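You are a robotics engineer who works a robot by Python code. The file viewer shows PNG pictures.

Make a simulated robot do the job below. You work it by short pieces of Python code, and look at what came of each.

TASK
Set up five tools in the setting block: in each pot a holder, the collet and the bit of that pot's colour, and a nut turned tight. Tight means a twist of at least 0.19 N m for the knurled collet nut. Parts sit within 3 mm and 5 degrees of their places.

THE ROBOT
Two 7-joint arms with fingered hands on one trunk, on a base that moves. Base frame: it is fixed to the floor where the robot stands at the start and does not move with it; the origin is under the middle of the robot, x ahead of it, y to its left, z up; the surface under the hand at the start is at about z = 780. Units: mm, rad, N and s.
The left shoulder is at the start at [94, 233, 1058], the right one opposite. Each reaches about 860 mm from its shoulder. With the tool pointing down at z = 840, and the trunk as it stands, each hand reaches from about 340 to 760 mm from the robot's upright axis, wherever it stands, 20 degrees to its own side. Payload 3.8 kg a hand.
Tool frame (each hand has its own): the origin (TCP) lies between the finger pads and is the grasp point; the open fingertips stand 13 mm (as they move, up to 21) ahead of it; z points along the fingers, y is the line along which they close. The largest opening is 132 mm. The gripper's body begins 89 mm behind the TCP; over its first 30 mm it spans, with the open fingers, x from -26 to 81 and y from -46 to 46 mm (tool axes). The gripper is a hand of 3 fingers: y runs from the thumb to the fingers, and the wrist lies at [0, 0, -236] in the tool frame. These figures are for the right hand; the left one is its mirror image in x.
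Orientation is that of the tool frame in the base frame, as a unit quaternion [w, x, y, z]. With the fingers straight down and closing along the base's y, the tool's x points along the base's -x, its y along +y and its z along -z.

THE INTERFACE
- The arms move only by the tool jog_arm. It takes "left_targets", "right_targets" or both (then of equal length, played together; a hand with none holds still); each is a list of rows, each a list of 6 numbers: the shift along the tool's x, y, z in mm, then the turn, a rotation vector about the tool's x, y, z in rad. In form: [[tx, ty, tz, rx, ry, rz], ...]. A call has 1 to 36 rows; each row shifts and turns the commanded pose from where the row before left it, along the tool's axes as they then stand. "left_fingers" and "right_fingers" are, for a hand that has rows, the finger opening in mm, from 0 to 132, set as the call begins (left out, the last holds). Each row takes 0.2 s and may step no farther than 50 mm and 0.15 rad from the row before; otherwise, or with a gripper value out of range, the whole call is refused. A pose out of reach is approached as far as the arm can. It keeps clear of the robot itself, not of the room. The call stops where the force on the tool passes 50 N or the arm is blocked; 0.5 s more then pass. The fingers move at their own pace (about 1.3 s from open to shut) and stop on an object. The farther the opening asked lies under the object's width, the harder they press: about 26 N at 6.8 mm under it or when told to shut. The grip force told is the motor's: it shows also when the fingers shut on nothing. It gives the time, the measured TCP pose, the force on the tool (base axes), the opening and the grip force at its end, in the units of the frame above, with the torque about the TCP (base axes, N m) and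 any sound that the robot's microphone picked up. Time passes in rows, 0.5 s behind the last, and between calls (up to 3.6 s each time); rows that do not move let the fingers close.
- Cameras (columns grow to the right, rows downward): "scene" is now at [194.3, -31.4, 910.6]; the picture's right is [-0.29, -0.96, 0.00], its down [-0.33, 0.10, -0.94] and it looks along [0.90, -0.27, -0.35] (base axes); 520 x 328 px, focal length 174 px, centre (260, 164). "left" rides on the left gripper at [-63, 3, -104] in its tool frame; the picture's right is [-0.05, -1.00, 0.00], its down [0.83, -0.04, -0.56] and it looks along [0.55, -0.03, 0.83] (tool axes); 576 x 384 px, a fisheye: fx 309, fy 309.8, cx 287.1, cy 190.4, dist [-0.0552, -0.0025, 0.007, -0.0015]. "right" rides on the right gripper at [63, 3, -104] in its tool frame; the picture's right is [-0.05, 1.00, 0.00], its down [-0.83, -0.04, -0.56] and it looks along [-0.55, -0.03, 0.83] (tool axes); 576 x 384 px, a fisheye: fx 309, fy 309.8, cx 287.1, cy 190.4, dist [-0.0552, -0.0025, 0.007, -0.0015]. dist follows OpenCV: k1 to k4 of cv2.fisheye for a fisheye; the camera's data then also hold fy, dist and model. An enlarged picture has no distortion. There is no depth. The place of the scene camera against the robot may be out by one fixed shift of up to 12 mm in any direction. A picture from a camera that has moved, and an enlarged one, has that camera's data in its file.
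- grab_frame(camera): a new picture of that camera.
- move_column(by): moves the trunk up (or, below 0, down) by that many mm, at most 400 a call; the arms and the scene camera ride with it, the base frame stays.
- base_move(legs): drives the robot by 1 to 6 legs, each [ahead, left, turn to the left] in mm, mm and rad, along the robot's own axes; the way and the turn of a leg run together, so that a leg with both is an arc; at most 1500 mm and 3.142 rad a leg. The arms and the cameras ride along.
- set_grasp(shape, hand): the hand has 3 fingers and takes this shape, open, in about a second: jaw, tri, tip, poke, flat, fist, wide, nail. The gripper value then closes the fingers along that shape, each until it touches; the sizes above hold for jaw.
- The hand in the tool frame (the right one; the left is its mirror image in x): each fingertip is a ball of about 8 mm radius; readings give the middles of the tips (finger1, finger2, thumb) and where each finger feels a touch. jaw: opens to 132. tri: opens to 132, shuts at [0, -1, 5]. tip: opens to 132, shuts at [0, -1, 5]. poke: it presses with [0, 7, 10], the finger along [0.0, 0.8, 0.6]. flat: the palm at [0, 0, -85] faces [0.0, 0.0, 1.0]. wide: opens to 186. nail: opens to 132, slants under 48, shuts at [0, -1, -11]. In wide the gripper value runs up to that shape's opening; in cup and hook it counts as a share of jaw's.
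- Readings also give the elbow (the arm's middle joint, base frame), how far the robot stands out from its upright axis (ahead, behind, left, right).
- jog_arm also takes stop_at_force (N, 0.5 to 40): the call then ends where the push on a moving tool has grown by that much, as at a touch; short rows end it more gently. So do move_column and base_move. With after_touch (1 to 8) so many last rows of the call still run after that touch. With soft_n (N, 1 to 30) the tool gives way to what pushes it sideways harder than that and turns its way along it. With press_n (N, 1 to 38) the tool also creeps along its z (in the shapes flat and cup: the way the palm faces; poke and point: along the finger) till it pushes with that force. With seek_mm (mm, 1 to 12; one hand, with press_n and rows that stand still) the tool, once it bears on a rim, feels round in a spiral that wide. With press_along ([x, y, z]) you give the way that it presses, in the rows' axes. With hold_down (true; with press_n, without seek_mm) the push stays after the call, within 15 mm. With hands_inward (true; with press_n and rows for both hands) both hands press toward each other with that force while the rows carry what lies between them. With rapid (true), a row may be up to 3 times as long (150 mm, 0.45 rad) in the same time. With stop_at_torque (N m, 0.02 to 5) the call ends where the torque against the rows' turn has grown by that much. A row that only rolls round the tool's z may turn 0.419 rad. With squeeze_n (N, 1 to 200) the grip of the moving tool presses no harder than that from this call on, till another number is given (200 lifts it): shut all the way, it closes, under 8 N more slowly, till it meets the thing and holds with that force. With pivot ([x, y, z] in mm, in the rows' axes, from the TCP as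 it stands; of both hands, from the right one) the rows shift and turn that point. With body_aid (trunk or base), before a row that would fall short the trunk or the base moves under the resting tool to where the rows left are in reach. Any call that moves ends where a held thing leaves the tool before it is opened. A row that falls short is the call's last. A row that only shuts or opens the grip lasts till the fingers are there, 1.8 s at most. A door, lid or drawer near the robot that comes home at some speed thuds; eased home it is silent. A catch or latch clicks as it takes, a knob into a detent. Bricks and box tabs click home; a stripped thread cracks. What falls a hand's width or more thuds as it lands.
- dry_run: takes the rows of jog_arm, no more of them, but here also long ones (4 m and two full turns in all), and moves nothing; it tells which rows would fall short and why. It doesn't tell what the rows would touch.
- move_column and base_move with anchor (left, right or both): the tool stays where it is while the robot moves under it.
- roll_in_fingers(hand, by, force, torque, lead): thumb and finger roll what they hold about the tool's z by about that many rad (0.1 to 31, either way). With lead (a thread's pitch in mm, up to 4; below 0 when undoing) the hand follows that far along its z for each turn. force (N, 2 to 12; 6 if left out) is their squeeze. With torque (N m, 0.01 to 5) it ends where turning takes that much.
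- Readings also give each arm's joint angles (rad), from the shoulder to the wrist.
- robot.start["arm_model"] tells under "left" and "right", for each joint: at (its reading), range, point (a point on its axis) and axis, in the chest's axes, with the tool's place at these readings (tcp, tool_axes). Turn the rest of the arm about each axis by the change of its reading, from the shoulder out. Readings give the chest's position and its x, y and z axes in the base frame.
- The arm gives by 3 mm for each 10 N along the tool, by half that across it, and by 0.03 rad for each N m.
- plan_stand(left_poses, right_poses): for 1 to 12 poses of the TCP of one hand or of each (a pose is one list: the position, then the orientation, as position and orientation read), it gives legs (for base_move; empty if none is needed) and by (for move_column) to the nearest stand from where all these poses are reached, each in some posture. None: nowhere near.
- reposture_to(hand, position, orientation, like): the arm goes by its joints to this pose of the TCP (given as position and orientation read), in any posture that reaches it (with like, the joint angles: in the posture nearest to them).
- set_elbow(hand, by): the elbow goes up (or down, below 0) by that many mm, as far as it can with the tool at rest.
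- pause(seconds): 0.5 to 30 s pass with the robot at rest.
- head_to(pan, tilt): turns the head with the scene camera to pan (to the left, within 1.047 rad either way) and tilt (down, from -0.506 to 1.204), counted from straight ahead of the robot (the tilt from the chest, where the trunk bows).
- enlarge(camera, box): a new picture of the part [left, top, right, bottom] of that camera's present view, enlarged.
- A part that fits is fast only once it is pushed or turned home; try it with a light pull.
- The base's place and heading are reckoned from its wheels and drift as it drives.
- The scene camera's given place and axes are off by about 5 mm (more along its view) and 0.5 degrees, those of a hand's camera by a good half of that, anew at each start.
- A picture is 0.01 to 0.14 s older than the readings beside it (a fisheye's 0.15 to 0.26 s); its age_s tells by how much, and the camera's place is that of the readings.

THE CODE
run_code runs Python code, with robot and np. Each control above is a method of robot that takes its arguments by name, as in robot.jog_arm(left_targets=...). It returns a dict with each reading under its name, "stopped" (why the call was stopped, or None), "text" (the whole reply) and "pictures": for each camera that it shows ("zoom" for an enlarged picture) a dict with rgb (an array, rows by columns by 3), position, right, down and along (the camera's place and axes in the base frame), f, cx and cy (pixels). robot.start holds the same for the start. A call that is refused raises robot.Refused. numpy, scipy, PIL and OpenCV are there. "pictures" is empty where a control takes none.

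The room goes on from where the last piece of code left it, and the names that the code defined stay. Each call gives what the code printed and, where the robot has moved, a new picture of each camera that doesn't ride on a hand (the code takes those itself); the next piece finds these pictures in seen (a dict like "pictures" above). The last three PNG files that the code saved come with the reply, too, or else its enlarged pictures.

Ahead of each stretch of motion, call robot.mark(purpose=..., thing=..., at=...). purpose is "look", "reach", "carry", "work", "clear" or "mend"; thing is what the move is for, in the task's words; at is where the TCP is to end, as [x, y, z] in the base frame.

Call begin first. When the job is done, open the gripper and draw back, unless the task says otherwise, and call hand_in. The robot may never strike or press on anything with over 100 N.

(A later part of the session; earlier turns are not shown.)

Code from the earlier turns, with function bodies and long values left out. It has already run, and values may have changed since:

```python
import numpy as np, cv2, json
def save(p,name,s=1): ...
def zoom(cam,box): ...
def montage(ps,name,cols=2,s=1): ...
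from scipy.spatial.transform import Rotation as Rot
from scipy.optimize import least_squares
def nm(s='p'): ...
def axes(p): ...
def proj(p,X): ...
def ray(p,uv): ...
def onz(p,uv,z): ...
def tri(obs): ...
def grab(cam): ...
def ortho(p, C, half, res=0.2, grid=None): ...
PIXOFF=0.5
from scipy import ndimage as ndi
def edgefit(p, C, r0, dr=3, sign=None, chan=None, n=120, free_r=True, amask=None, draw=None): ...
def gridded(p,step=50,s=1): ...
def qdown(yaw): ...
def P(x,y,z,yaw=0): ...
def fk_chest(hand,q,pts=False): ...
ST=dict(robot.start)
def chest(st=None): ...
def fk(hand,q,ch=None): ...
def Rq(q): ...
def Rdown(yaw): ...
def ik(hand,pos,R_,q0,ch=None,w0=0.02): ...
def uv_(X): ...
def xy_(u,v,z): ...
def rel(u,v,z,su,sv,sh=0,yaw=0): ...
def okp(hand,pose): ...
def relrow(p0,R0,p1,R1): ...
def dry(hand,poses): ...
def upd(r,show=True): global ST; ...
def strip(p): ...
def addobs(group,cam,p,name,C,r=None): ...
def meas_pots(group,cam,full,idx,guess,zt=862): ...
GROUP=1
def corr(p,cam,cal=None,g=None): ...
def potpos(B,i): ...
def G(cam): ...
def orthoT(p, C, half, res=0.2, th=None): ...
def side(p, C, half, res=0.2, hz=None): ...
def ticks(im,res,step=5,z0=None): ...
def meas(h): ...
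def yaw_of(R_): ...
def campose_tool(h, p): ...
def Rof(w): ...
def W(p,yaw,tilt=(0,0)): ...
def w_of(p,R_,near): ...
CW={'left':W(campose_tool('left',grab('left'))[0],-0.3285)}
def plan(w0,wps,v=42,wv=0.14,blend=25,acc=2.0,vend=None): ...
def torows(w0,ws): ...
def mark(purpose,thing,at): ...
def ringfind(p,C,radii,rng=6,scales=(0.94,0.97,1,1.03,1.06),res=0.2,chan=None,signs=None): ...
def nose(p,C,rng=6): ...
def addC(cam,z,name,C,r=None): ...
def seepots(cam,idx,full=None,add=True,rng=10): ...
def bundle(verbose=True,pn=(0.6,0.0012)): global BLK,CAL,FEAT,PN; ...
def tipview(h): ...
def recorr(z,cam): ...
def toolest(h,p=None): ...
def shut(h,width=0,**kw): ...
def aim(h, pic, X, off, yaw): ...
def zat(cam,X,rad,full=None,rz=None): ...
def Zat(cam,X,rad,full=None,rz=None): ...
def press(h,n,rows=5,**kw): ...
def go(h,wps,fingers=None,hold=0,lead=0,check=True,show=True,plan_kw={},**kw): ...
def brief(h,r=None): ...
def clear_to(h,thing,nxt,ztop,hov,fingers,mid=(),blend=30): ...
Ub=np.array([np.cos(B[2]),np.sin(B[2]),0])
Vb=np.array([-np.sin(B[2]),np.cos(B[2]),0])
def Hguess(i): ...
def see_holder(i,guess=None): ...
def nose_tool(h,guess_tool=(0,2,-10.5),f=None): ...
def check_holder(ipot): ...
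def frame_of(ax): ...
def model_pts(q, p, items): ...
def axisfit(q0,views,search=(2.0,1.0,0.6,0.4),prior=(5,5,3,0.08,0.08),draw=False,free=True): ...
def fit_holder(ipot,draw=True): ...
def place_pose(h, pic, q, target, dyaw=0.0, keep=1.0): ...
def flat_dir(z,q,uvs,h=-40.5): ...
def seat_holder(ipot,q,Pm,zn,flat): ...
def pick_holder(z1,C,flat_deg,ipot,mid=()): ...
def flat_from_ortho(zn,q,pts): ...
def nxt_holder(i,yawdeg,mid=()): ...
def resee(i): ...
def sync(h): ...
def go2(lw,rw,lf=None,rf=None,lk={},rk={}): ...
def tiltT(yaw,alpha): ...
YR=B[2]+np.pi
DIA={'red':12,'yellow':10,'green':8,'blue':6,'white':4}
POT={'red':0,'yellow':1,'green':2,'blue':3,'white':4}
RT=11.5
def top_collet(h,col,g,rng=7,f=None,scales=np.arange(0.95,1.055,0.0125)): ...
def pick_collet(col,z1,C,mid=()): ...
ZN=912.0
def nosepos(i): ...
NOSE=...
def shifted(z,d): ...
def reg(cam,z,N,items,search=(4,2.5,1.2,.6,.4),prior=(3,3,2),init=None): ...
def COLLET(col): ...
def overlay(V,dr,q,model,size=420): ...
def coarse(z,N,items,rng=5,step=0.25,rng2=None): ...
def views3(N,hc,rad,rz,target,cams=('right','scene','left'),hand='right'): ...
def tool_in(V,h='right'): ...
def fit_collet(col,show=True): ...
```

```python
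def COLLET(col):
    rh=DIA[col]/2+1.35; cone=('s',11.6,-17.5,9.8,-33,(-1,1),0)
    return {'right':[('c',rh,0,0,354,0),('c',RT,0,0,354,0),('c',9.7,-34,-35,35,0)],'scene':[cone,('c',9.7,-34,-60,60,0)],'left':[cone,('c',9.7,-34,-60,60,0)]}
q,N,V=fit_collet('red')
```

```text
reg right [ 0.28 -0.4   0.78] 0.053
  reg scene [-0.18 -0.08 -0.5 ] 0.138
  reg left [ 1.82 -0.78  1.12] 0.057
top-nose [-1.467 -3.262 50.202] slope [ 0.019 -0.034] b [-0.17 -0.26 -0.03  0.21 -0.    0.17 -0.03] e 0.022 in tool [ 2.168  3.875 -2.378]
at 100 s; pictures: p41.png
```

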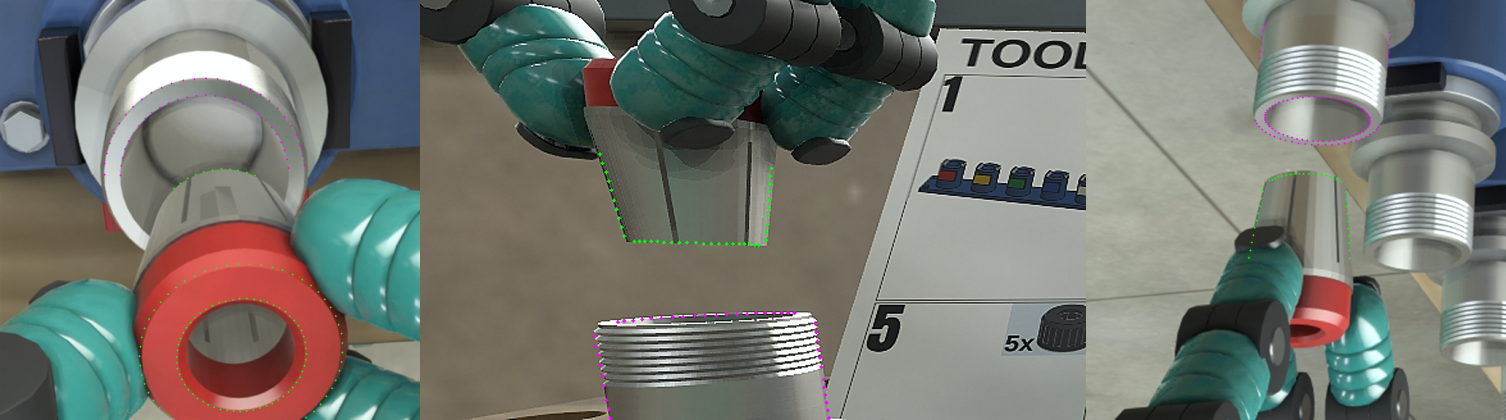

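```python
RT=11.25
def COLLET(col):
    rh=DIA[col]/2+1.2; cone=('s',11.8,-17.5,10.0,-33,(-1,1),0)
    return {'right':[('c',rh,0,0,354,0),('c',RT,0,0,354,0),('c',9.7,-34,-35,35,0)],'scene':[cone,('c',9.7,-34,-60,60,0)],'left':[cone,('c',9.7,-34,-60,60,0)]}
def place_pose(h,V,q,target,dyaw=0.,keep=1.0):
    p,R_=tool_in(V,h); ax=np.array([q[3],q[4],1.]); ax/=np.linalg.norm(ax)
    Rc=Rot.from_rotvec([0,0,dyaw]).as_matrix()@Rot.from_rotvec(keep*np.cross(ax,[0,0,1.])).as_matrix()
    p2=np.asarray(target)-Rc@(q[:3]-p)
    return w_of(CW[h][:3]+(p2-p),Rc@Rof(CW[h]),CW[h][3]+dyaw)
def down_in_tool(h): return [float(x) for x in Rof(CW[h]).T@[0,0,-1.]]
def seat_collet(col,q,N,V):
    tg=place_pose('right',V,q,N+[0,0,15]); mid=tg.copy(); mid[2]+=q[2]-N[2]-15-11
    mark('carry',col+' collet',tg-[0,0,5,0,0,0]); go('right',[mid,tg],plan_kw=dict(v=14,blend=8))
    mark('work',col+' collet',tg-[0,0,5,0,0,0]); press('right',4,5,soft_n=2,press_along=down_in_tool('right'))
    zs_=Zat('scene',N+[0,0,3],24,None,rz=18); zr=Zat('right',N+[0,0,5],24)
    save(np.hstack([ticks(side(zs_,N+[0,0,3],27,0.1,hz=18)[0],0.1,z0=N[2]+3),cv2.resize(zr['rgb'],(360,360))]),nm())
seat_collet('red',q,N,V)
```

```text
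t=100.9 right uvz=[423.7 267.2 926.4] yaw=179.8 err=[-2.5 -1.5  3.8] tilt=[-66.7   1.2] F=[-0.2, -1.8, 3.5] M=[-0.04, 0.03, 0.02] w=16.1 ff=26.1
   > right_touch: [[8.1, 13.2, 5.8], [-7.4, 12.0, 5.1], [1.3, -8.6, 4.4]]
t=102.0 right uvz=[423.7 267.4 926.4] yaw=179.8 err=[-2.5 -1.3  3.8] tilt=[-66.7   1.2] F=[-0.1, -0.6, 2.5] M=[-0.06, 0.02, 0.0] w=16.2 ff=26.3
   > right_touch: [[7.9, 14.9, 5.9], [-7.4, 12.1, 5.3], [1.8, -9.0, 4.0]]
   mean [-0.6, -0.88, 3.64]
at 102 s; pictures: scene, p42.png
```

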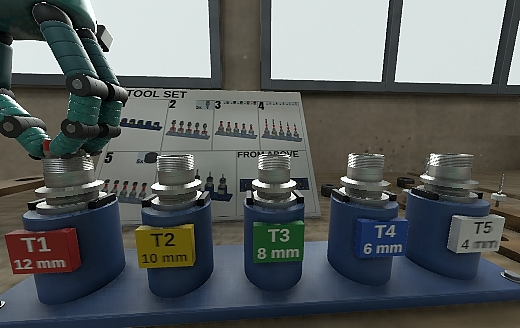

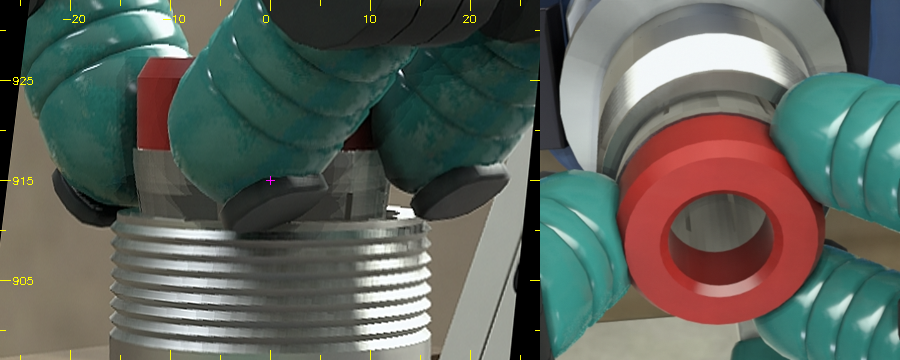

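```python
mark('clear','red collet',CW['right'])
r=upd(robot.jog_arm(right_targets=[[0.]*6],right_fingers=42.)); brief('right',r)
zs_=Zat('scene',N+[0,0,3],24,None,rz=18)
save(ticks(side(zs_,N+[0,0,3],27,0.1,hz=18)[0],0.1,z0=N[2]+3),nm())
```

```text
t=103.2 right uvz=[423.9 267.7 925.6] yaw=179.8 err=[ 0.3  0.2 -0.8] tilt=[-66.1   5.1] F=[0.2, 0.4, -0.8] M=[-0.02, 0.02, 0.0] w=42.1 ff=0.0
at 103 s; pictures: scene, p43.png
```

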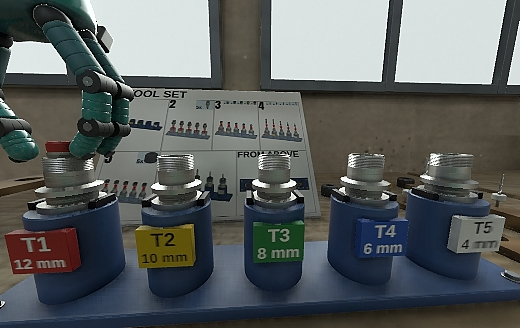

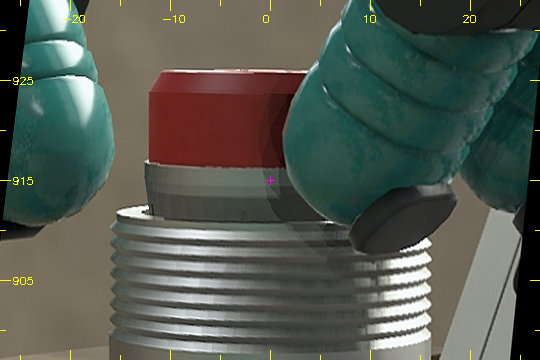

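```python
C_RED=xy_(456.9,-251.3,815); CIDX={'blue':-1,'red':0,'green':1,'white':2,'yellow':3}
def cguess(col): return C_RED+Ub*68.3*CIDX[col]
def top_collet(h,col,g,rng=7,f=None,scales=np.arange(0.96,1.065,0.0125)):
    f=f or G(h); rh=DIA[col]/2+1.2
    z=Zat(h,g-[0,0,5],20,f); C,s,sc=ringfind(z,g,[rh,RT+0.3],rng,scales=scales,res=0.12)
    Ci,ri,ei=edgefit(z,C,rh*s,0.5); Co,ro,eo=edgefit(z,Ci,RT*ri/rh,0.5)
    print(col,'top',uv_(Ci),'r',round(ri/rh,3),round(ei,3),round(ro/RT,3),round(eo,3),np.round(uv_(Co-Ci)[:2],2))
    return z,Ci,ro/RT
def to_collet(col,zc=962):
    g=cguess(col); hov=W(g+[0,0,40]+Vb*1.6,YR)
    up=CW['right'].copy(); up[2]=zc; up[4:]=0
    u=uv_(g)[0]; via=W(xy_(min(u,480),-175,zc),YR); pre=hov.copy(); pre[2]=905
    mark('reach',col+' collet',hov)
    go('right',[up,via,pre,hov],hold=2,plan_kw=dict(blend=[25,60,45]))
    z1,C,s=top_collet('right',col,g); return z1,C,s
z1,C,s=to_collet('yellow'); print(ST['right_joint angles'])
save(ticks(orthoT(z1,C,18,0.1),0.1),nm())
```

```text
t=107.7 right uvz=[ 662.9 -249.4  854.5] yaw=179.4 err=[ 1.7  1.6 -0.5] tilt=[-2.3 -1.6] F=[0.9, -0.1, 0.7] M=[-0.01, -0.01, 0.0] w=42.3 ff=0.1
yellow top [ 661.792 -253.08   815.   ] r 1.026 0.016 1.029 0.029 [-0.07  0.  ]
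[1.813, 1.281, -1.143, 1.29, -1.527, 1.634, -1.121]
at 108 s; pictures: scene, p44.png
```

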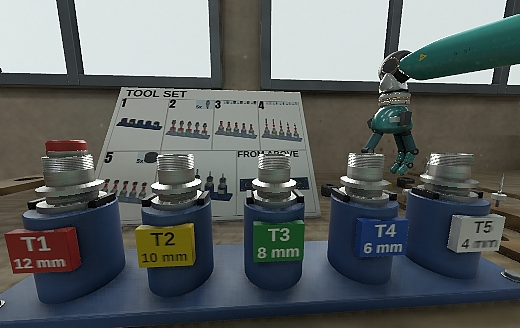

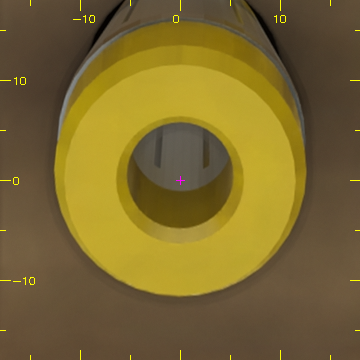

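```python
C_RED=xy_(458.5,-251.3,818.5)
def pick_collet(col,z1,C,s):
    C=z1['position']+(C-z1['position'])/s; print(uv_(C))
    sync('right'); y=YR
    tg=W(C-Rdown(y)@[0,2.0,0.0],y); up=tg.copy(); up[2]+=20
    mark('reach',col+' collet',tg)
    go('right',[up,tg],fingers=38,plan_kw=dict(v=22)); shut('right',0)
    assert 13<ST['right_grip_width']<26
    Pp=potpos(BLK[GROUP],POT[col]); hov=W(Pp-Rdown(y)@[0,2.5,0],y); hov[2]=956
    up=CW['right'].copy(); up[2]=972; over=hov.copy(); over[2]=972; over[:3]-=Vb*20
    u=uv_(C)[0]; mid=[W(xy_(470,-170,972),y)] if u>560 else []
    mark('carry',col+' collet',hov); go('right',[up,*mid,over,hov],hold=2,plan_kw=dict(blend=[55]+[60]*len(mid)+[40],v=40))
    return fit_collet(col)
q,N,V=pick_collet('yellow',z1,C,s)
```

```text
[ 663.6   -253.148  819.009]
t=108.8 right uvz=[ 662.3 -252.4  818.5] yaw=179.4 err=[-1.6 -0.8 -0.5] tilt=[-2.   0.3] F=[0.4, -0.6, -0.1] M=[-0.02, 0.02, 0.04] w=38.5 ff=0.0
t=110.5 right uvz=[ 662.4 -252.6  818.6] yaw=179.4 err=[-1.6 -1.  -0.4] tilt=[-2.3 -1.6] F=[-0.3, -0.3, 0.1] M=[0.02, -0.01, 0.03] w=18.2 ff=26.2
   > right_touch: [[8.0, 11.7, 4.3], [-8.1, 12.0, 5.7], [-1.6, -10.6, 3.2]]
   tips [[11.8, 13.8, 5.3], [-12.5, 14.7, 5.0], [-0.3, -16.5, 3.0]]
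t=115.0 right uvz=[422.3 169.6 956.5] yaw=179.4 err=[-1.7 -1.8  0.5] tilt=[ 3.9 -0.7] F=[0.2, -1.1, -0.8] M=[-0.02, 0.05, 0.03] w=18.2 ff=26.1
   > right_touch: [[8.4, 12.9, 5.1], [-8.4, 11.8, 5.3], [-1.5, -9.2, 2.5]]
  reg right [ 0.73 -1.92  1.33] 0.059
  reg scene [ 1.24  0.12 -0.83] 0.102
  reg left [ 2.43 -0.75  1.14] 0.089
top-nose [-3.041 -0.071 42.467] slope [ 0.018 -0.03 ] b [-0.04 -0.11  0.07 -0.03  0.06  0.14 -0.06] e 0.052 in tool [0.382 2.532 0.065]
at 115 s; pictures: scene, p45.png
```

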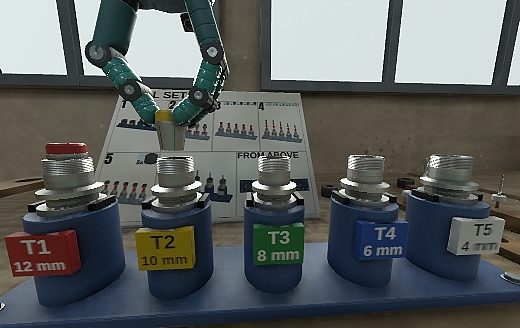

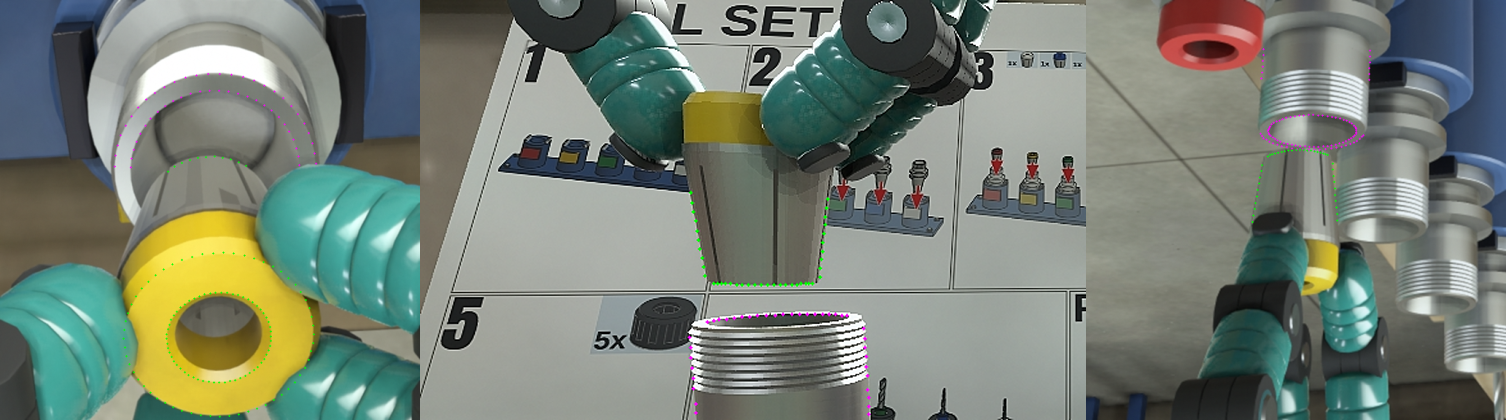

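```python
def seat_collet(col,q,N,V):
    tg=place_pose('right',V,q,N+[0,0,17]); mid=tg.copy(); mid[2]+=q[2]-N[2]-17-8
    mark('carry',col+' collet',tg-[0,0,3,0,0,0]); go('right',[mid,tg],plan_kw=dict(v=14,blend=6))
    mark('work',col+' collet',tg-[0,0,3,0,0,0]); press('right',4,4,soft_n=2,press_along=down_in_tool('right'))
    dz=CW['right'][2]-tg[2]; print('sank',dz); assert -7<dz<2.5
    mark('clear',col+' collet',CW['right'])
    r=upd(robot.jog_arm(right_targets=[[0.]*6],right_fingers=42.))
    zs_=Zat('scene',N+[0,0,3],24,None,rz=18)
    return ticks(side(zs_,N+[0,0,3],24,0.15,hz=18)[0],0.15,z0=N[2]+3)
i1=seat_collet('yellow',q,N,V)
z1,C,s=to_collet('green')
save(np.hstack([i1,ticks(orthoT(z1,C,18,0.15),0.15)]),nm())
```

```text
t=116.2 right uvz=[424.7 171.5 930.6] yaw=179.4 err=[-1.7  0.1  0.1] tilt=[-27.7  -7.4] F=[0.2, -0.9, -0.5] M=[-0.01, -0.01, -0.01] w=17.5 ff=25.9
   > right_touch: [[8.0, 12.6, 4.7], [-8.4, 12.0, 4.5], [-0.9, -11.3, 4.6]]
t=117.2 right uvz=[425.5 170.7 927.4] yaw=179.4 err=[-1.2 -0.9 -3.1] tilt=[-27.7  -7.4] F=[-0.3, -0.6, 4.6] M=[-0.01, 0.02, 0.03] w=17.3 ff=26.0
   > right_touch: [[8.3, 11.3, 4.7], [-8.2, 11.5, 5.1], [-0.2, -9.1, 2.9]]
   mean [0.1, -0.19, 1.5]
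sank -3.0507124396033305
t=122.3 right uvz=[ 530.  -251.5  858.4] yaw=179.9 err=[ 2.6 -2.2 -0.1] tilt=[-5.9  1. ] F=[-0.1, -0.2, 0.2] M=[0.0, -0.02, 0.02] w=41.0 ff=0.2
green top [ 526.428 -250.891  818.5  ] r 1.001 0.013 1.0 0.026 [-0.06  0.  ]
at 122 s; pictures: scene, p46.png
```

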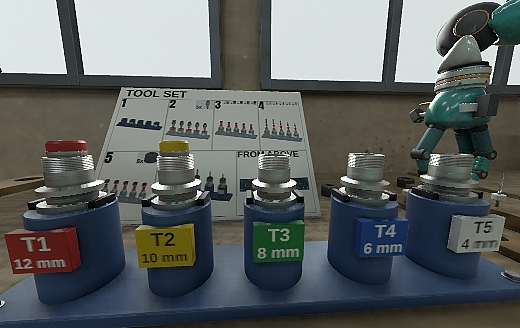

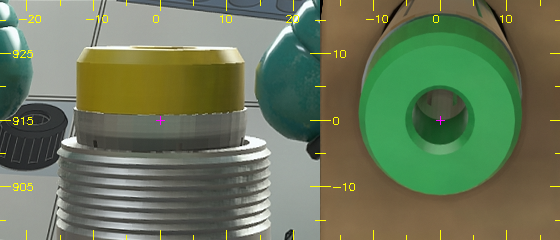

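```python
def overlay(V,dr,q,model,size=300):
    ims=[]
    for cam,z in V.items():
        im=dr[cam].copy()
        if cam in model:
            for uv in proj(z,model_pts(q,z,model[cam])[0]): cv2.circle(im,(int(uv[0]),int(uv[1])),2 if im.shape[0]>400 else 1,(0,255,0) ,-1)
        s=size/im.shape[0]; im=cv2.resize(im,None,fx=s,fy=s,interpolation=cv2.INTER_AREA if s<1 else cv2.INTER_CUBIC); ims.append(im)
    save(np.hstack(ims),nm())
q,N,V=pick_collet('green',z1,C,s)
```

```text
[ 526.403 -250.89   818.447]
t=123.5 right uvz=[ 524.9 -248.3  817.7] yaw=179.3 err=[-1.2  1.  -0.7] tilt=[ 3.6 -2.7] F=[-0.1, -0.7, 0.4] M=[0.01, 0.01, -0.03] w=36.8 ff=0.0
t=124.8 right uvz=[ 524.9 -248.4  818.2] yaw=179.3 err=[-1.3  0.9 -0.2] tilt=[ 3.6 -2.7] F=[-0.1, 0.6, -0.1] M=[0.02, -0.02, -0.05] w=14.5 ff=18.2
   > right_touch: [[10.8, 13.6, 5.9], [-5.5, 11.2, 4.9], [2.0, -9.6, 5.0]]
   tips [[11.7, 18.5, 6.1], [-11.9, 14.1, 4.8], [-0.1, -14.8, 4.6]]
t=128.2 right uvz=[422.2  78.7 956.4] yaw=179.3 err=[0.4 2.  0.4] tilt=[ 3.3 -4.6] F=[-0.3, -0.4, -1.4] M=[0.01, 0.01, -0.03] w=14.1 ff=25.7
   > right_touch: [[10.2, 14.8, 4.6], [-6.5, 9.2, 5.0], [1.7, -7.9, 4.0]]
  reg right [-0.4  -0.93  1.62] 0.059
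  reg scene [-0.51 -0.01 -0.72] 0.16
  reg left [1.81 0.04 1.  ] 0.137
top-nose [-0.257  2.513 36.178] slope [ 0.013 -0.066] b [ 0.22  0.49  0.12 -0.3  -0.01  0.16  0.75] e 0.05 in tool [1.883 4.018 5.657]
at 128 s; pictures: scene, p47.png
```

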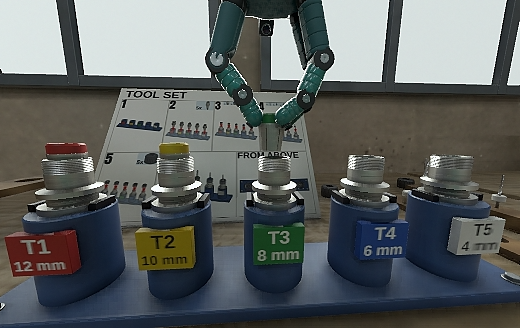

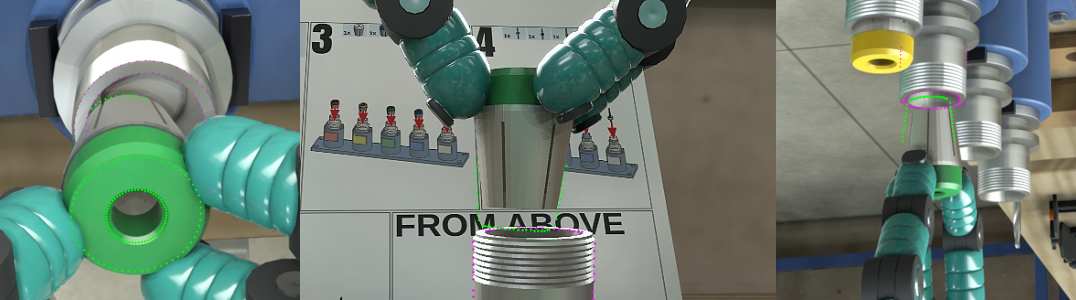

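```python
def fit_collet(col,show=True):
    N=nosepos(POT[col]); V,dr=views3(N,20,26,38,NOSE); M=COLLET(col)
    p,R_=tool_in(V); g=p+R_@[0,2.5,0]; g=coarse(V['right'],g,M['right'][:2],rng=4,step=0.2)
    q,b,e,_=axisfit(np.r_[g,0,0],[(V['right'],M['right'])],search=(1,.6,.4),free=False,prior=(3,3,3,.04,.04))
    q,b,e,_=axisfit(q,[(V[c],M[c]) for c in V],search=(1.5,1.0,.7),free=False,prior=(2,2,2,.06,.06))
    q,b,e,_=axisfit(q,[(V[c],M[c]) for c in V],search=(.6,.4))
    t=R_.T@(q[:3]-p)
    print('top-nose',uv_(q[:3]-N),'slope',uv_(np.r_[q[3:],0])[:2],'b',np.round(b,2),'e',round(e,3),'in tool',t)
    if show: overlay(V,dr,q,M)
    return q,N,V
q,N,V=fit_collet('green')
```

```text
reg right [-0.43 -0.92  1.52] 0.059
  reg scene [-0.53  0.02 -0.73] 0.146
  reg left [2.36 2.25 1.69] 0.147
top-nose [ 2.524  2.333 41.294] slope [ 0.038 -0.036] b [ 0.02 -0.01 -0.01  0.07 -0.06 -0.01  0.01] e 0.029 in tool [4.647 4.135 0.65 ]
at 128 s; pictures: p48.png
```

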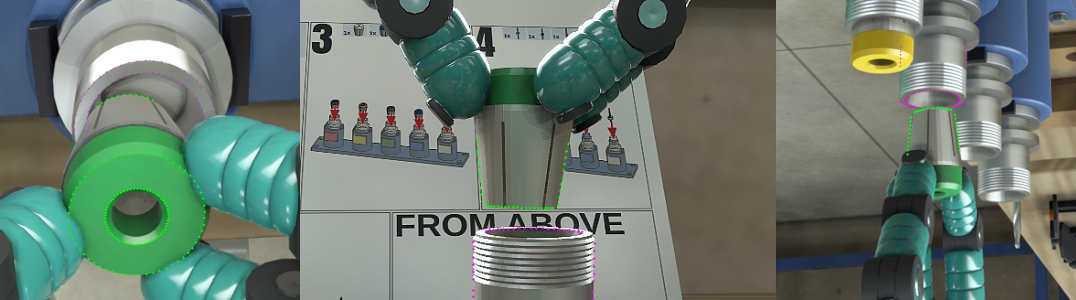

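```python
i1=seat_collet('green',q,N,V); save(i1,nm())
z1,C,s=to_collet('blue')
assert abs(s-1)<0.025 and np.linalg.norm((C-cguess('blue'))[:2])<6
def pick_collet(col,z1,C,s):
    C=z1['position']+(C-z1['position'])/s; print(uv_(C))
    sync('right'); y=YR
    tg=W(C-Rdown(y)@[-0.8,2.0,0.0],y); up=tg.copy(); up[2]+=20
    mark('reach',col+' collet',tg)
    go('right',[up,tg],fingers=38,plan_kw=dict(v=22)); shut('right',0,squeeze_n=14)
    assert 13<ST['right_grip_width']<27
    Pp=potpos(BLK[GROUP],POT[col]); hov=W(Pp-Rdown(y)@[0,2.5,0],y); hov[2]=958
    up=CW['right'].copy(); up[2]=972; over=hov.copy(); over[2]=972; over[:3]-=Vb*20
    u=uv_(C)[0]; mid=[W(xy_(470,-185,972),y)] if u>560 and col!='white' else []
    mark('carry',col+' collet',hov); go('right',[up,*mid,over,hov],hold=2,plan_kw=dict(blend=[55]+[60]*len(mid)+[40],v=40))
    return fit_collet(col)
q,N,V=pick_collet('blue',z1,C,s)
```

```text
t=129.3 right uvz=[419.8  77.3 932.8] yaw=179.3 err=[0.9 2.9 1.4] tilt=[-43.6 -28.9] F=[-0.7, 0.1, -0.9] M=[0.0, 0.01, -0.04] w=14.1 ff=26.0
   > right_touch: [[10.7, 15.1, 4.8], [-6.7, 9.5, 5.1], [2.0, -7.8, 4.7]]
t=130.3 right uvz=[420.1  77.5 928.1] yaw=179.3 err=[ 1.3  3.  -3.3] tilt=[-41.6 -29.3] F=[-0.8, 0.2, 3.8] M=[-0.03, 0.02, -0.01] w=13.6 ff=25.9
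   > right_touch: [[10.3, 14.1, 6.2], [-7.2, 8.8, 3.7], [1.6, -8.7, 3.7]]
   mean [-0.13, 0.12, -0.24]
sank -3.2784727866670664
t=134.8 right uvz=[ 388.1 -250.   860.5] yaw=179.3 err=[-2.3 -0.1  2. ] tilt=[-5.9  1. ] F=[0.7, 0.0, -0.4] M=[0.02, -0.01, -0.03] w=41.5 ff=0.0
blue top [ 391.233 -250.624  818.5  ] r 1.006 0.015 1.003 0.051 [-0.12 -0.01]
[ 391.448 -250.635  819.005]
t=135.9 right uvz=[ 393.7 -250.   817.6] yaw=179.7 err=[ 0.9 -1.8 -1.4] tilt=[-5.9  1. ] F=[0.0, 0.1, 0.1] M=[-0.04, 0.01, 0.01] w=38.4 ff=0.1
t=137.4 right uvz=[ 393.7 -249.9  817.9] yaw=179.9 err=[ 1.  -1.7 -1.1] tilt=[-2.6 -3.6] F=[0.4, -0.1, 0.0] M=[0.02, 0.01, 0.02] w=17.2 ff=10.1
   > right_touch: [[6.5, 9.8, 5.2], [-10.0, 13.8, 4.9], [-2.1, -10.0, 4.3]]
   tips [[12.1, 13.5, 5.1], [-12.3, 19.3, 4.8], [0.6, -16.3, 4.2]]
t=140.4 right uvz=[424.1 -19.3 954.1] yaw=179.9 err=[ 2.1 -1.4 -3.9] tilt=[-3.3  4.6] F=[-0.3, 0.6, -1.5] M=[0.0, 0.0, 0.0] w=16.5 ff=13.8
   > right_touch: [[6.7, 9.1, 5.0], [-10.5, 13.1, 4.7], [-1.3, -9.5, 4.8]]
  reg right [0.3  0.58 2.54] 0.076
  reg scene [ 0.57  0.01 -0.28] 0.134
  reg left [ 1.91 -1.03  0.42] 0.194
top-nose [-3.091 -1.749 41.204] slope [-0.053 -0.042] b [ 0.05  0.06 -0.46  0.17  0.01 -0.06  0.12] e 0.032 in tool [-3.153  3.125 -0.327]
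at 140 s; pictures: scene, p49.png, p50.png
```

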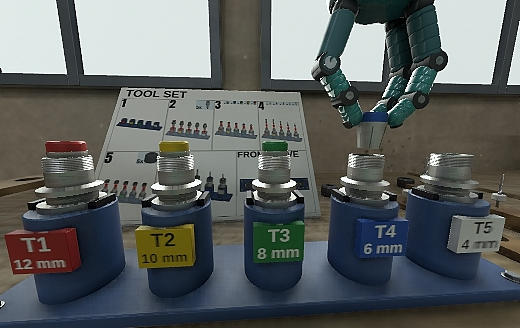

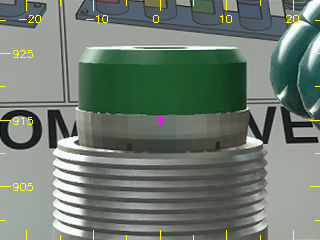

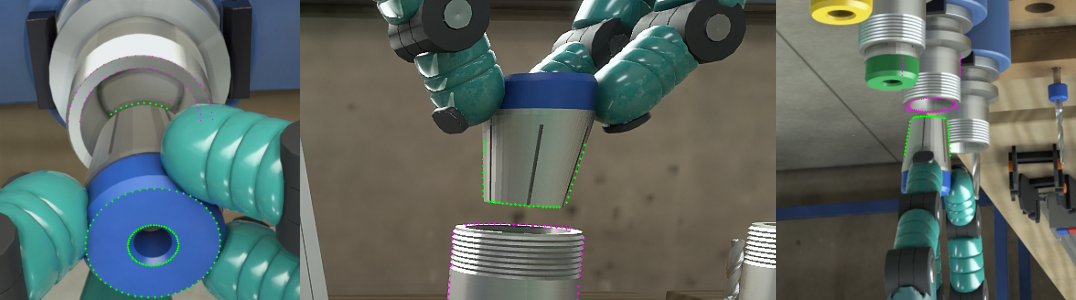

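```python
i1=seat_collet('blue',q,N,V); save(i1,nm())
z1,C,s=to_collet('white')
assert abs(s-1)<0.025 and np.linalg.norm((C-cguess('white'))[:2])<6
def pick_collet(col,z1,C,s):
    C=z1['position']+(C-z1['position'])/s; print(uv_(C))
    sync('right'); y=YR
    tg=W(C-Rdown(y)@[0,2.0,0.0],y); up=tg.copy(); up[2]+=20
    mark('reach',col+' collet',tg)
    go('right',[up,tg],fingers=38,plan_kw=dict(v=22),hold=1)
    z,Ci,ss=top_collet('right',col,C); p,R_=campose_tool('right',z); print('before closing, in tool',R_.T@(z['position']+(Ci-z['position'])/ss-p),'cam-implied - cmd',uv_(p-tg[:3]))
    shut('right',0,squeeze_n=14)
    assert 13<ST['right_grip_width']<27
    Pp=potpos(BLK[GROUP],POT[col]); hov=W(Pp-Rdown(y)@[0,2.5,0],y); hov[2]=958
    up=CW['right'].copy(); up[2]=972; over=hov.copy(); over[2]=972; over[:3]-=Vb*20
    mark('carry',col+' collet',hov); go('right',[up,over,hov],hold=2,plan_kw=dict(blend=[55,40],v=40))
    return fit_collet(col)
q,N,V=pick_collet('white',z1,C,s)
```

```text
t=141.6 right uvz=[424.1 -18.9 930.8] yaw=179.8 err=[-1.2 -1.6 -2.7] tilt=[-19.9  62.2] F=[2.4, -0.2, -0.1] M=[-0.02, -0.04, 0.01] w=16.5 ff=14.5
   > right_touch: [[7.4, 10.4, 6.4], [-10.2, 13.2, 5.2], [-1.6, -10.2, 4.7]]
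t=142.6 right uvz=[425.5 -19.2 928.5] yaw=179.8 err=[-0.  -2.4 -5. ] tilt=[-19.9  62.2] F=[2.8, -1.8, 1.1] M=[-0.05, -0.05, 0.0] w=16.4 ff=13.6
   > right_touch: [[7.0, 9.3, 6.0], [-10.4, 12.9, 4.9], [-2.9, -10.2, 4.1]]
   mean [1.97, -0.66, 0.23]
sank -4.999773902599031
t=146.7 right uvz=[ 594.7 -251.7  856.7] yaw=179.3 err=[-0.7 -0.7 -1.8] tilt=[0.7 3.9] F=[0.6, -0.2, -0.6] M=[-0.02, 0.02, 0.0] w=41.8 ff=0.1
white top [ 592.824 -253.124  818.5  ] r 0.957 0.11 1.012 0.039 [ 0.31 -0.02]
[ 593.601 -253.172  820.193]
t=147.9 right uvz=[ 594.  -251.5  820. ] yaw=179.9 err=[ 0.2 -0.4 -0.2] tilt=[-1.6  2.3] F=[0.3, 0.6, -0.1] M=[0.0, -0.02, -0.01] w=37.9 ff=0.2
white top [ 595.262 -252.988  820.193] r 0.947 0.079 0.988 0.02 [ 0.23 -0.11]
before closing, in tool [1.034 2.782 2.052] cam-implied - cmd [-0.118  0.999  0.818]
t=149.2 right uvz=[ 594.  -251.6  820.2] yaw=179.9 err=[ 0.2 -0.5  0. ] tilt=[-2.   0.3] F=[-0.1, -0.3, -0.3] M=[0.0, 0.0, -0.03] w=16.1 ff=10.2
   > right_touch: [[8.4, 12.0, 6.1], [-7.2, 12.0, 5.3], [0.3, -11.3, 5.6]]
   tips [[11.8, 17.9, 4.5], [-11.8, 15.9, 5.8], [0.1, -17.4, 3.5]]
t=152.0 right uvz=[ 422.7 -112.9  959.8] yaw=179.9 err=[2.1 0.4 1.8] tilt=[-3.6  2.6] F=[0.4, 0.3, -1.0] M=[0.0, 0.01, 0.02] w=16.4 ff=13.9
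   > right_touch: [[8.1, 12.7, 5.6], [-7.3, 11.4, 4.7], [0.7, -10.6, 3.5]]
  reg right [ 0.94 -0.51  0.99] 0.079
  reg scene [-0.34  1.54 -0.66] 0.124
  reg left [ 2.88 -0.36  0.99] 0.18
top-nose [ 1.633  3.138 46.18 ] slope [-0.006 -0.022] b [ 0.01 -0.01 -0.02 -0.11 -0.02 -0.07 -0.02] e 0.067 in tool [1.542 2.026 0.54 ]
at 152 s; pictures: scene, p51.png, p52.png
```

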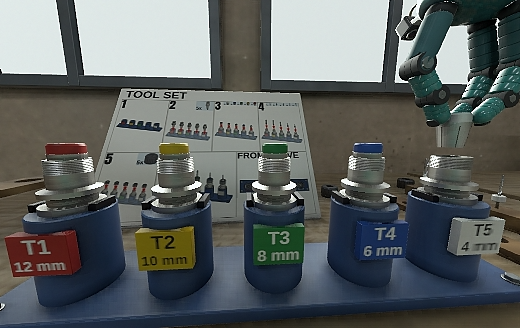

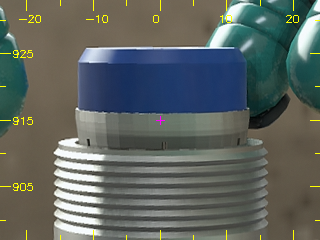

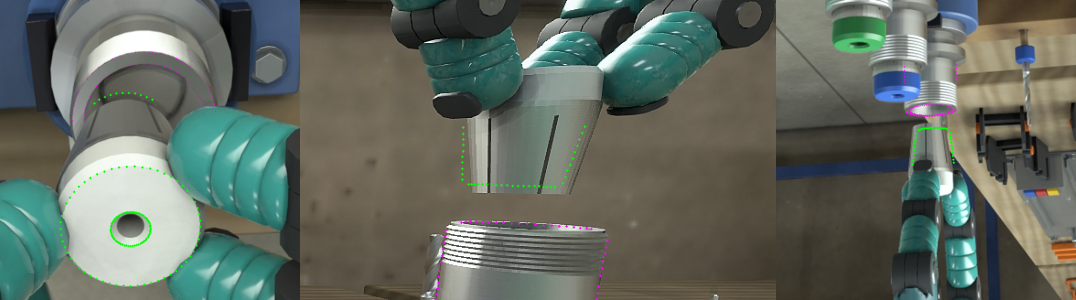

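```python
M=COLLET('white'); N=nosepos(4)
NOSE['scene']=[('s',15.9,-15,15.9,-24,(-1,1),0),('s',15.9,-2,15.9,-12,(-1,1),0),('c',15.2,0,120,240,0)]
V,dr=views3(N,20,26,38,NOSE)
gs=coarse(V['scene'],q,M['scene'],rng=4,rng2=3.5); print(uv_(gs-q[:3]))
g=onz(V['right'],proj(V['right'],q[:3]),gs[2])
q,b,e,_=axisfit(np.r_[g,0,0],[(V[c],M[c]) for c in V],search=(1.8,1.2,.7),free=False,prior=(2,2,1,.06,.06))
q,b,e,_=axisfit(q,[(V[c],M[c]) for c in V],search=(.6,.4))
print('top-nose',uv_(q[:3]-N),'slope',uv_(np.r_[q[3:],0])[:2],'b',np.round(b,2),'e',round(e,3)); overlay(V,dr,q,M,400)
```

```text
reg right [ 1.24 -0.56  1.89] 0.056
  reg scene [ 0.82  0.18 -0.51] 0.196
  reg left [ 2.91 -0.93  0.76] 0.119
[-1.43  -1.415 -2.24 ]
top-nose [ 0.372  3.211 43.638] slope [ 0.024 -0.025] b [ 0.05  0.06 -0.09 -0.15 -0.01 -0.06  0.28] e 0.04
at 152 s; pictures: p53.png
```

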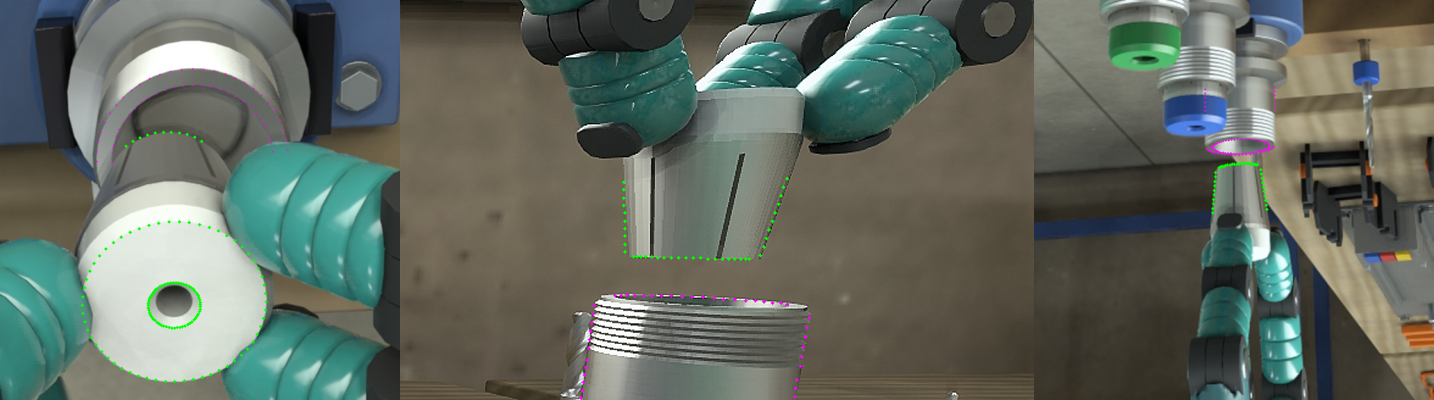

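```python
i1=seat_collet('white',q,N,V)
BIDX={'yellow':-1,'blue':0,'white':1,'red':2,'green':3}
B0=xy_(459,-355,830)
def bguess(col): return B0+Ub*68.3*BIDX[col]
Lf=G('left'); Rf=G('right'); ims=[]
for col in BIDX:
    C=bguess(col)+[0,0,22]; z=Zat('left',C,30,Lf,rz=60); ims.append(ticks(side(z,C,22,0.25,hz=55)[0],0.25,z0=C[2]))
for col in ('yellow','blue'):
    C=bguess(col)+[0,0,22]; z=Zat('right',C,30,Rf,rz=60); ims.append(ticks(side(z,C,22,0.25,hz=55)[0],0.25,z0=C[2]))
save(i1,nm()); save(np.hstack(ims),nm())
```

```text
t=153.1 right uvz=[ 422.8 -116.   933.4] yaw=179.9 err=[2.6 0.2 2.1] tilt=[-32.9 -14.7] F=[2.8, 1.2, -0.1] M=[0.0, 0.0, 0.0] w=16.4 ff=14.3
   > right_touch: [[8.2, 12.1, 5.5], [-7.5, 11.7, 5.4], [-0.2, -10.4, 3.6]]
t=154.1 right uvz=[ 422.  -115.5  929.4] yaw=179.9 err=[ 2.1  1.  -1.9] tilt=[-31.6 -19. ] F=[2.4, 3.0, 0.4] M=[0.05, -0.02, 0.0] w=16.3 ff=14.2
   > right_touch: [[8.8, 11.1, 6.4], [-7.0, 11.0, 5.2], [1.2, -11.6, 3.6]]
   mean [2.29, 1.28, 0.24]
sank -1.8972260928733249
at 155 s; pictures: scene, p54.png, p55.png
```

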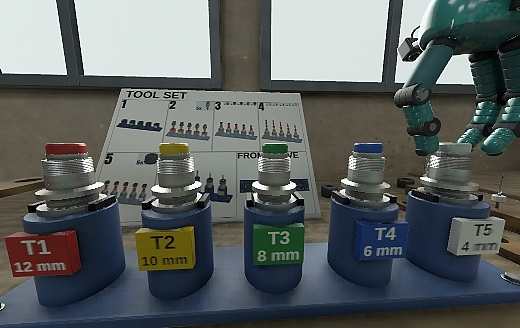

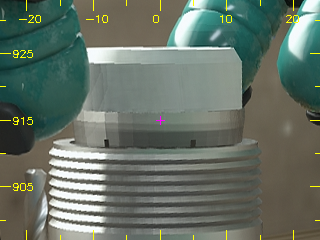

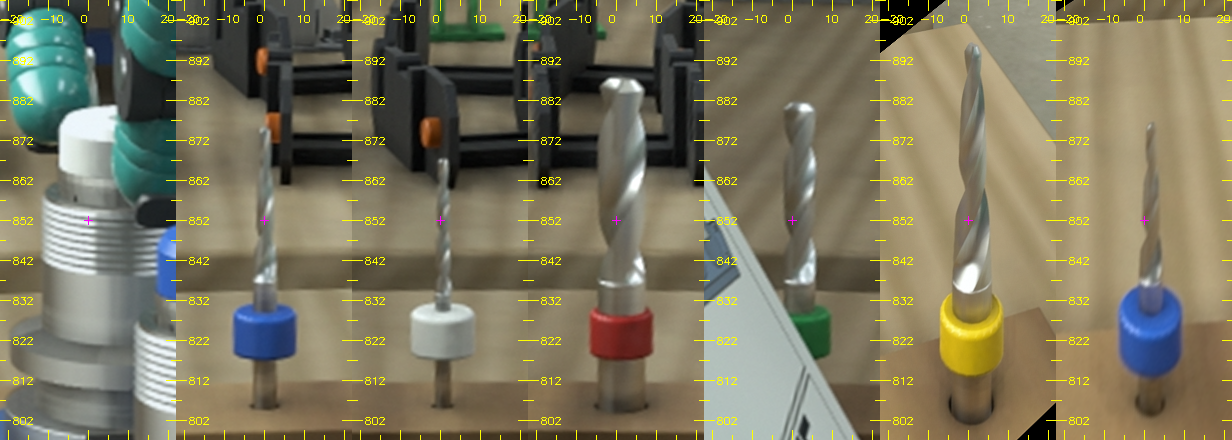

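```python
BLEN={'red':57.5,'yellow':63,'green':52,'blue':46,'white':38}
ZCT=829.0
def to_bit(col,zc=962,first_up=None):
    g=bguess(col)+Vb*-1.0; hov=W([g[0],g[1],846],YR)
    up=CW['right'].copy(); up[2]=zc; up[4:]=0
    u=uv_(g)[0]; pre=hov.copy(); pre[2]=min(zc,945)
    mids=[W(xy_(470,-190,zc),YR)] if u>560 and uv_(CW['right'][:3])[1]>-50 else []
    mark('reach',col+' bit',hov)
    go('right',[up,*mids,pre,hov],hold=2,plan_kw=dict(blend=[25]+[60]*len(mids)+[30]))
    return Zat('right',np.r_[g[:2],835],20,None,rz=35)
z1=to_bit('red',zc=955)
g=np.r_[bguess('red')[:2],ZCT]
save(np.hstack([z1['rgb'],ticks(orthoT(z1,g,14.4,0.05),0.05)]),nm())
```

```text
t=158.2 right uvz=[ 595.6 -359.6  845.4] yaw=179.4 err=[-0.8 -2.3 -0.6] tilt=[-1.6  2.3] F=[-0.4, 1.2, 0.8] M=[-0.02, 0.02, 0.03] w=42.6 ff=0.1
at 158 s; pictures: scene, p56.png
```

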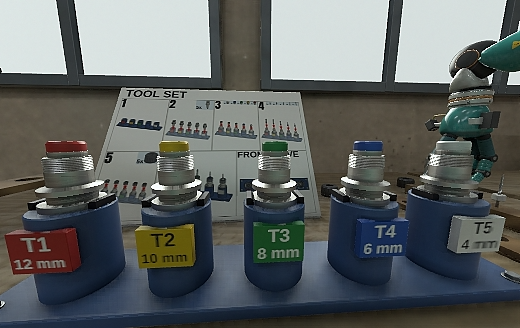

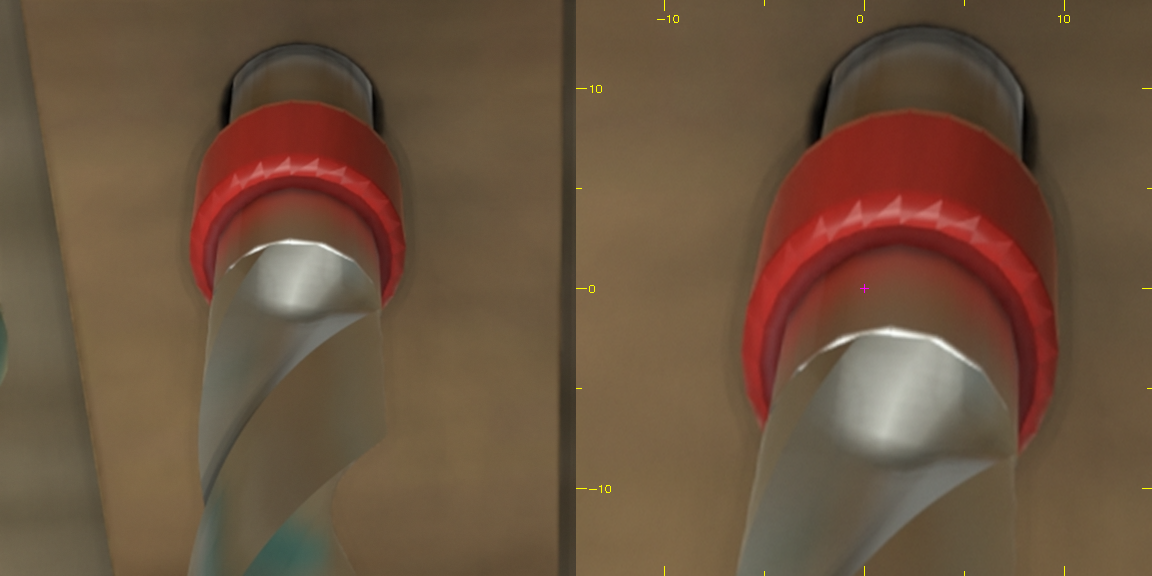

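```python
def BIT(col,L=30):
    r=DIA[col]/2
    rt=[('c',7.9,-9.3,-70,70,0),('s',7.95,-1.5,7.95,-9,(-1,1),0),('c',7.95,-1,85,120,0),('c',7.95,-1,240,275,0),('c',r,0,-60,60,0)]
    return {'right':rt}
def see_bit(col,z1=None):
    g=np.r_[bguess(col)[:2],ZCT]; z1=z1 or Zat('right',g+[0,0,-3],18,None,rz=25)
    M=BIT(col)['right']; c0=coarse(z1,g,M[:4],rng=7,step=0.2); c0=onz(z1,proj(z1,c0),ZCT)
    q,b,e,ims=axisfit(np.r_[c0,0,0],[(z1,M)],search=(.8,.5,.3),free=False,prior=(3,3,0.3,.005,.005),draw=True)
    p,R_=campose_tool('right',z1); print(col,'bit',uv_(q[:3]),'slope',uv_(np.r_[q[3:],0])[:2],round(e,3),'in tool',R_.T@(q[:3]-p))
    return q[:3],z1,ims[0]
C,z1,im=see_bit('red'); save(im,nm())
```

```text
red bit [ 592.829 -357.769  829.06 ] slope [0.055 0.018] 0.071 in tool [-1.074 -1.525 16.895]
at 158 s; pictures: p57.png
```

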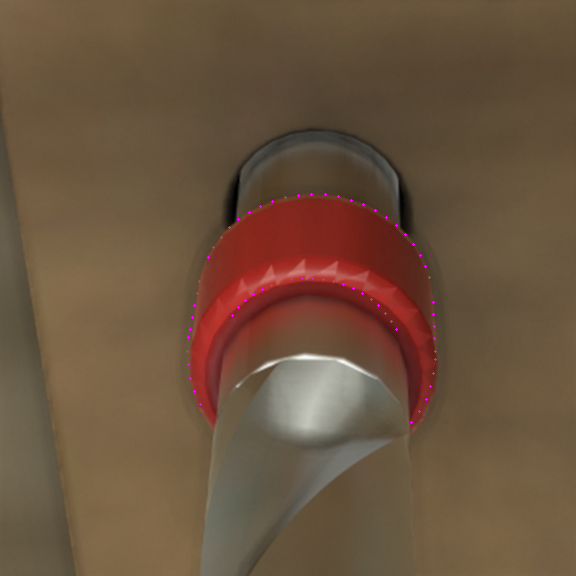

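```python
import inspect
def axisfit(q0,views,search=(2.0,1.0,0.6,0.4),prior=(5,5,3,0.08,0.08),draw=False,free=True,qp=None,thr=8):
    q=np.array(q0,float); qp=np.array(q0 if qp is None else qp,float); gs=[ndi.gaussian_filter(p['rgb'].astype(float),(0.9,0.9,0)) for p,_ in views]
    nb=[len(it) for _,it in views]; b=np.zeros(sum(nb)); ob=np.r_[0,np.cumsum(nb)]
    for dr in search:
        T=[]
        for iv,((p,items),g) in enumerate(zip(views,gs)):
            P_,N_,S_,I_=model_pts(q,p,items); t=np.linspace(-dr,dr,41); P_=P_+N_*b[ob[iv]+I_][:,None]
            uv=proj(p,P_[:,None]+N_[:,None]*t[None,:,None])-PIXOFF
            v=np.stack([ndi.map_coordinates(g[...,c],[uv[...,1],uv[...,0]],order=1,mode='nearest') for c in range(3)],-1)
            d=np.gradient(v,axis=1); m=np.linalg.norm(d,axis=-1); m=np.where((S_[:,None]==0)|(np.sign(d.sum(-1))==S_[:,None]),m,0)
            j=m.argmax(1); w=m.max(1)/(t[1]-t[0]); ok=(j>0)&(j<40)&(w>thr); k=np.arange(len(j)); H,W_=g.shape[:2]
            tuv=uv[k,j]+PIXOFF; ok&=(tuv[:,0]>2)&(tuv[:,0]<W_-2)&(tuv[:,1]>2)&(tuv[:,1]<H-2)
            ax=frame_of(np.array([q[3],q[4],1.]))[2]; tg=np.cross(N_,ax); iss=np.array([items[i][0]=='s' for i in I_]); tg[iss]=ax
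            tt=proj(p,P_+tg*0.5)-proj(p,P_); nn=np.c_[tt[:,1],-tt[:,0]]; nn/=np.linalg.norm(nn,axis=1,keepdims=True)
            sc=p['f']/((P_-p['position'])@p['along'])
            T.append((tuv,nn/sc[:,None],ok))
        def raw(x):
            res=[]
            for iv,((p,items),(tuv,nn,ok)) in enumerate(zip(views,T)):
                P_,N_,_,I_=model_pts(x[:5],p,items); res.append((((proj(p,P_+N_*x[5+ob[iv]+I_][:,None])-tuv)*nn).sum(1))[ok])
            return np.concatenate(res)
        sg=max(0.12,dr/5)
        def f(x):
            r=raw(x)/sg; return np.r_[(x[:5]-qp)/np.array(prior),x[5:]/(0.15 if free else 1e-3),np.sign(r)*np.sqrt(np.log1p(r*r))*0.6]
        s=least_squares(f,np.r_[q,b],x_scale=np.r_[1,1,1,.02,.02,np.ones(len(b))],max_nfev=20); q=s.x[:5]; b=s.x[5:]
    e=np.abs(raw(s.x)); ims=[]
    if draw:
        for iv,(p,items) in enumerate(views):
            im=p['rgb'].copy(); P_,N_,_,I_=model_pts(q,p,items)
            for uv in proj(p,P_+N_*b[ob[iv]+I_][:,None]): cv2.circle(im,(int(uv[0]),int(uv[1])),1,(255,0,255),-1)
            ims.append(im)
    return q,b,float(np.median(e)) if len(e) else 9.,ims
COLLAR=[('c',7.9,-9.3,-70,70,0),('s',7.9,-1.5,7.9,-9,(-1,1),0),('c',7.9,-1,85,120,0),('c',7.9,-1,240,275,0)]
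def see_bit(col,z1=None):
    g=np.r_[bguess(col)[:2],ZCT]; z1=z1 or Zat('right',g+[0,0,-3],18,None,rz=25)
    c0=coarse(z1,g,COLLAR,rng=7,step=0.2); c0=onz(z1,proj(z1,c0),ZCT)
    q,b,e,ims=axisfit(np.r_[c0,0,0],[(z1,COLLAR)],search=(.8,.5,.3),free=False,prior=(3,3,0.3,.005,.005),draw=True)
    p,R_=campose_tool('right',z1); print(col,'bit',uv_(q[:3]),'slope',uv_(np.r_[q[3:],0])[:2],round(e,3),'in tool',R_.T@(q[:3]-p))
    return q[:3],z1,ims[0]
C,z1,im=see_bit('red')
def grip_bit(col,C,z1):
    tg=aim('right',z1,C,[0,2.5,1.3],YR)
    mark('reach',col+' bit',tg); go('right',[tg],fingers=30,plan_kw=dict(v=12),hold=1)
    C2,z2,im2=see_bit(col)
    shut('right',0,squeeze_n=10)
    return im2
im2=grip_bit('red',C,z1)
z3=Zat('right',C-[0,0,3],20,None,rz=25); montage([im2,z3],nm(),2,0.7)
```

```text
red bit [ 592.451 -357.912  829.063] slope [-0.  0.] 0.035 in tool [-1.45  -1.378 16.894]
t=159.7 right uvz=[ 593.4 -356.7  832. ] yaw=179.4 err=[-1.8 -3.   1.6] tilt=[-1.6  2.3] F=[1.1, -0.9, 0.7] M=[0.02, -0.02, 0.03] w=31.0 ff=0.0
red bit [ 593.509 -357.258  829.052] slope [-0. -0.] 0.031 in tool [1.53  2.512 3.046]
t=161.2 right uvz=[ 593.6 -356.8  831.8] yaw=179.4 err=[-1.7 -3.2  1.4] tilt=[-1.6  2.3] F=[0.0, -0.3, -0.5] M=[-0.02, -0.04, -0.01] w=8.0 ff=9.6
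   > right_touch: [[6.5, 7.5, 5.1], [-5.8, 6.3, 5.4], [1.2, -6.4, 3.8]]
   tips [[11.6, 10.5, 4.3], [-12.3, 8.9, 5.1], [0.2, -12.3, 4.0]]
at 161 s; pictures: scene, p58.png
```

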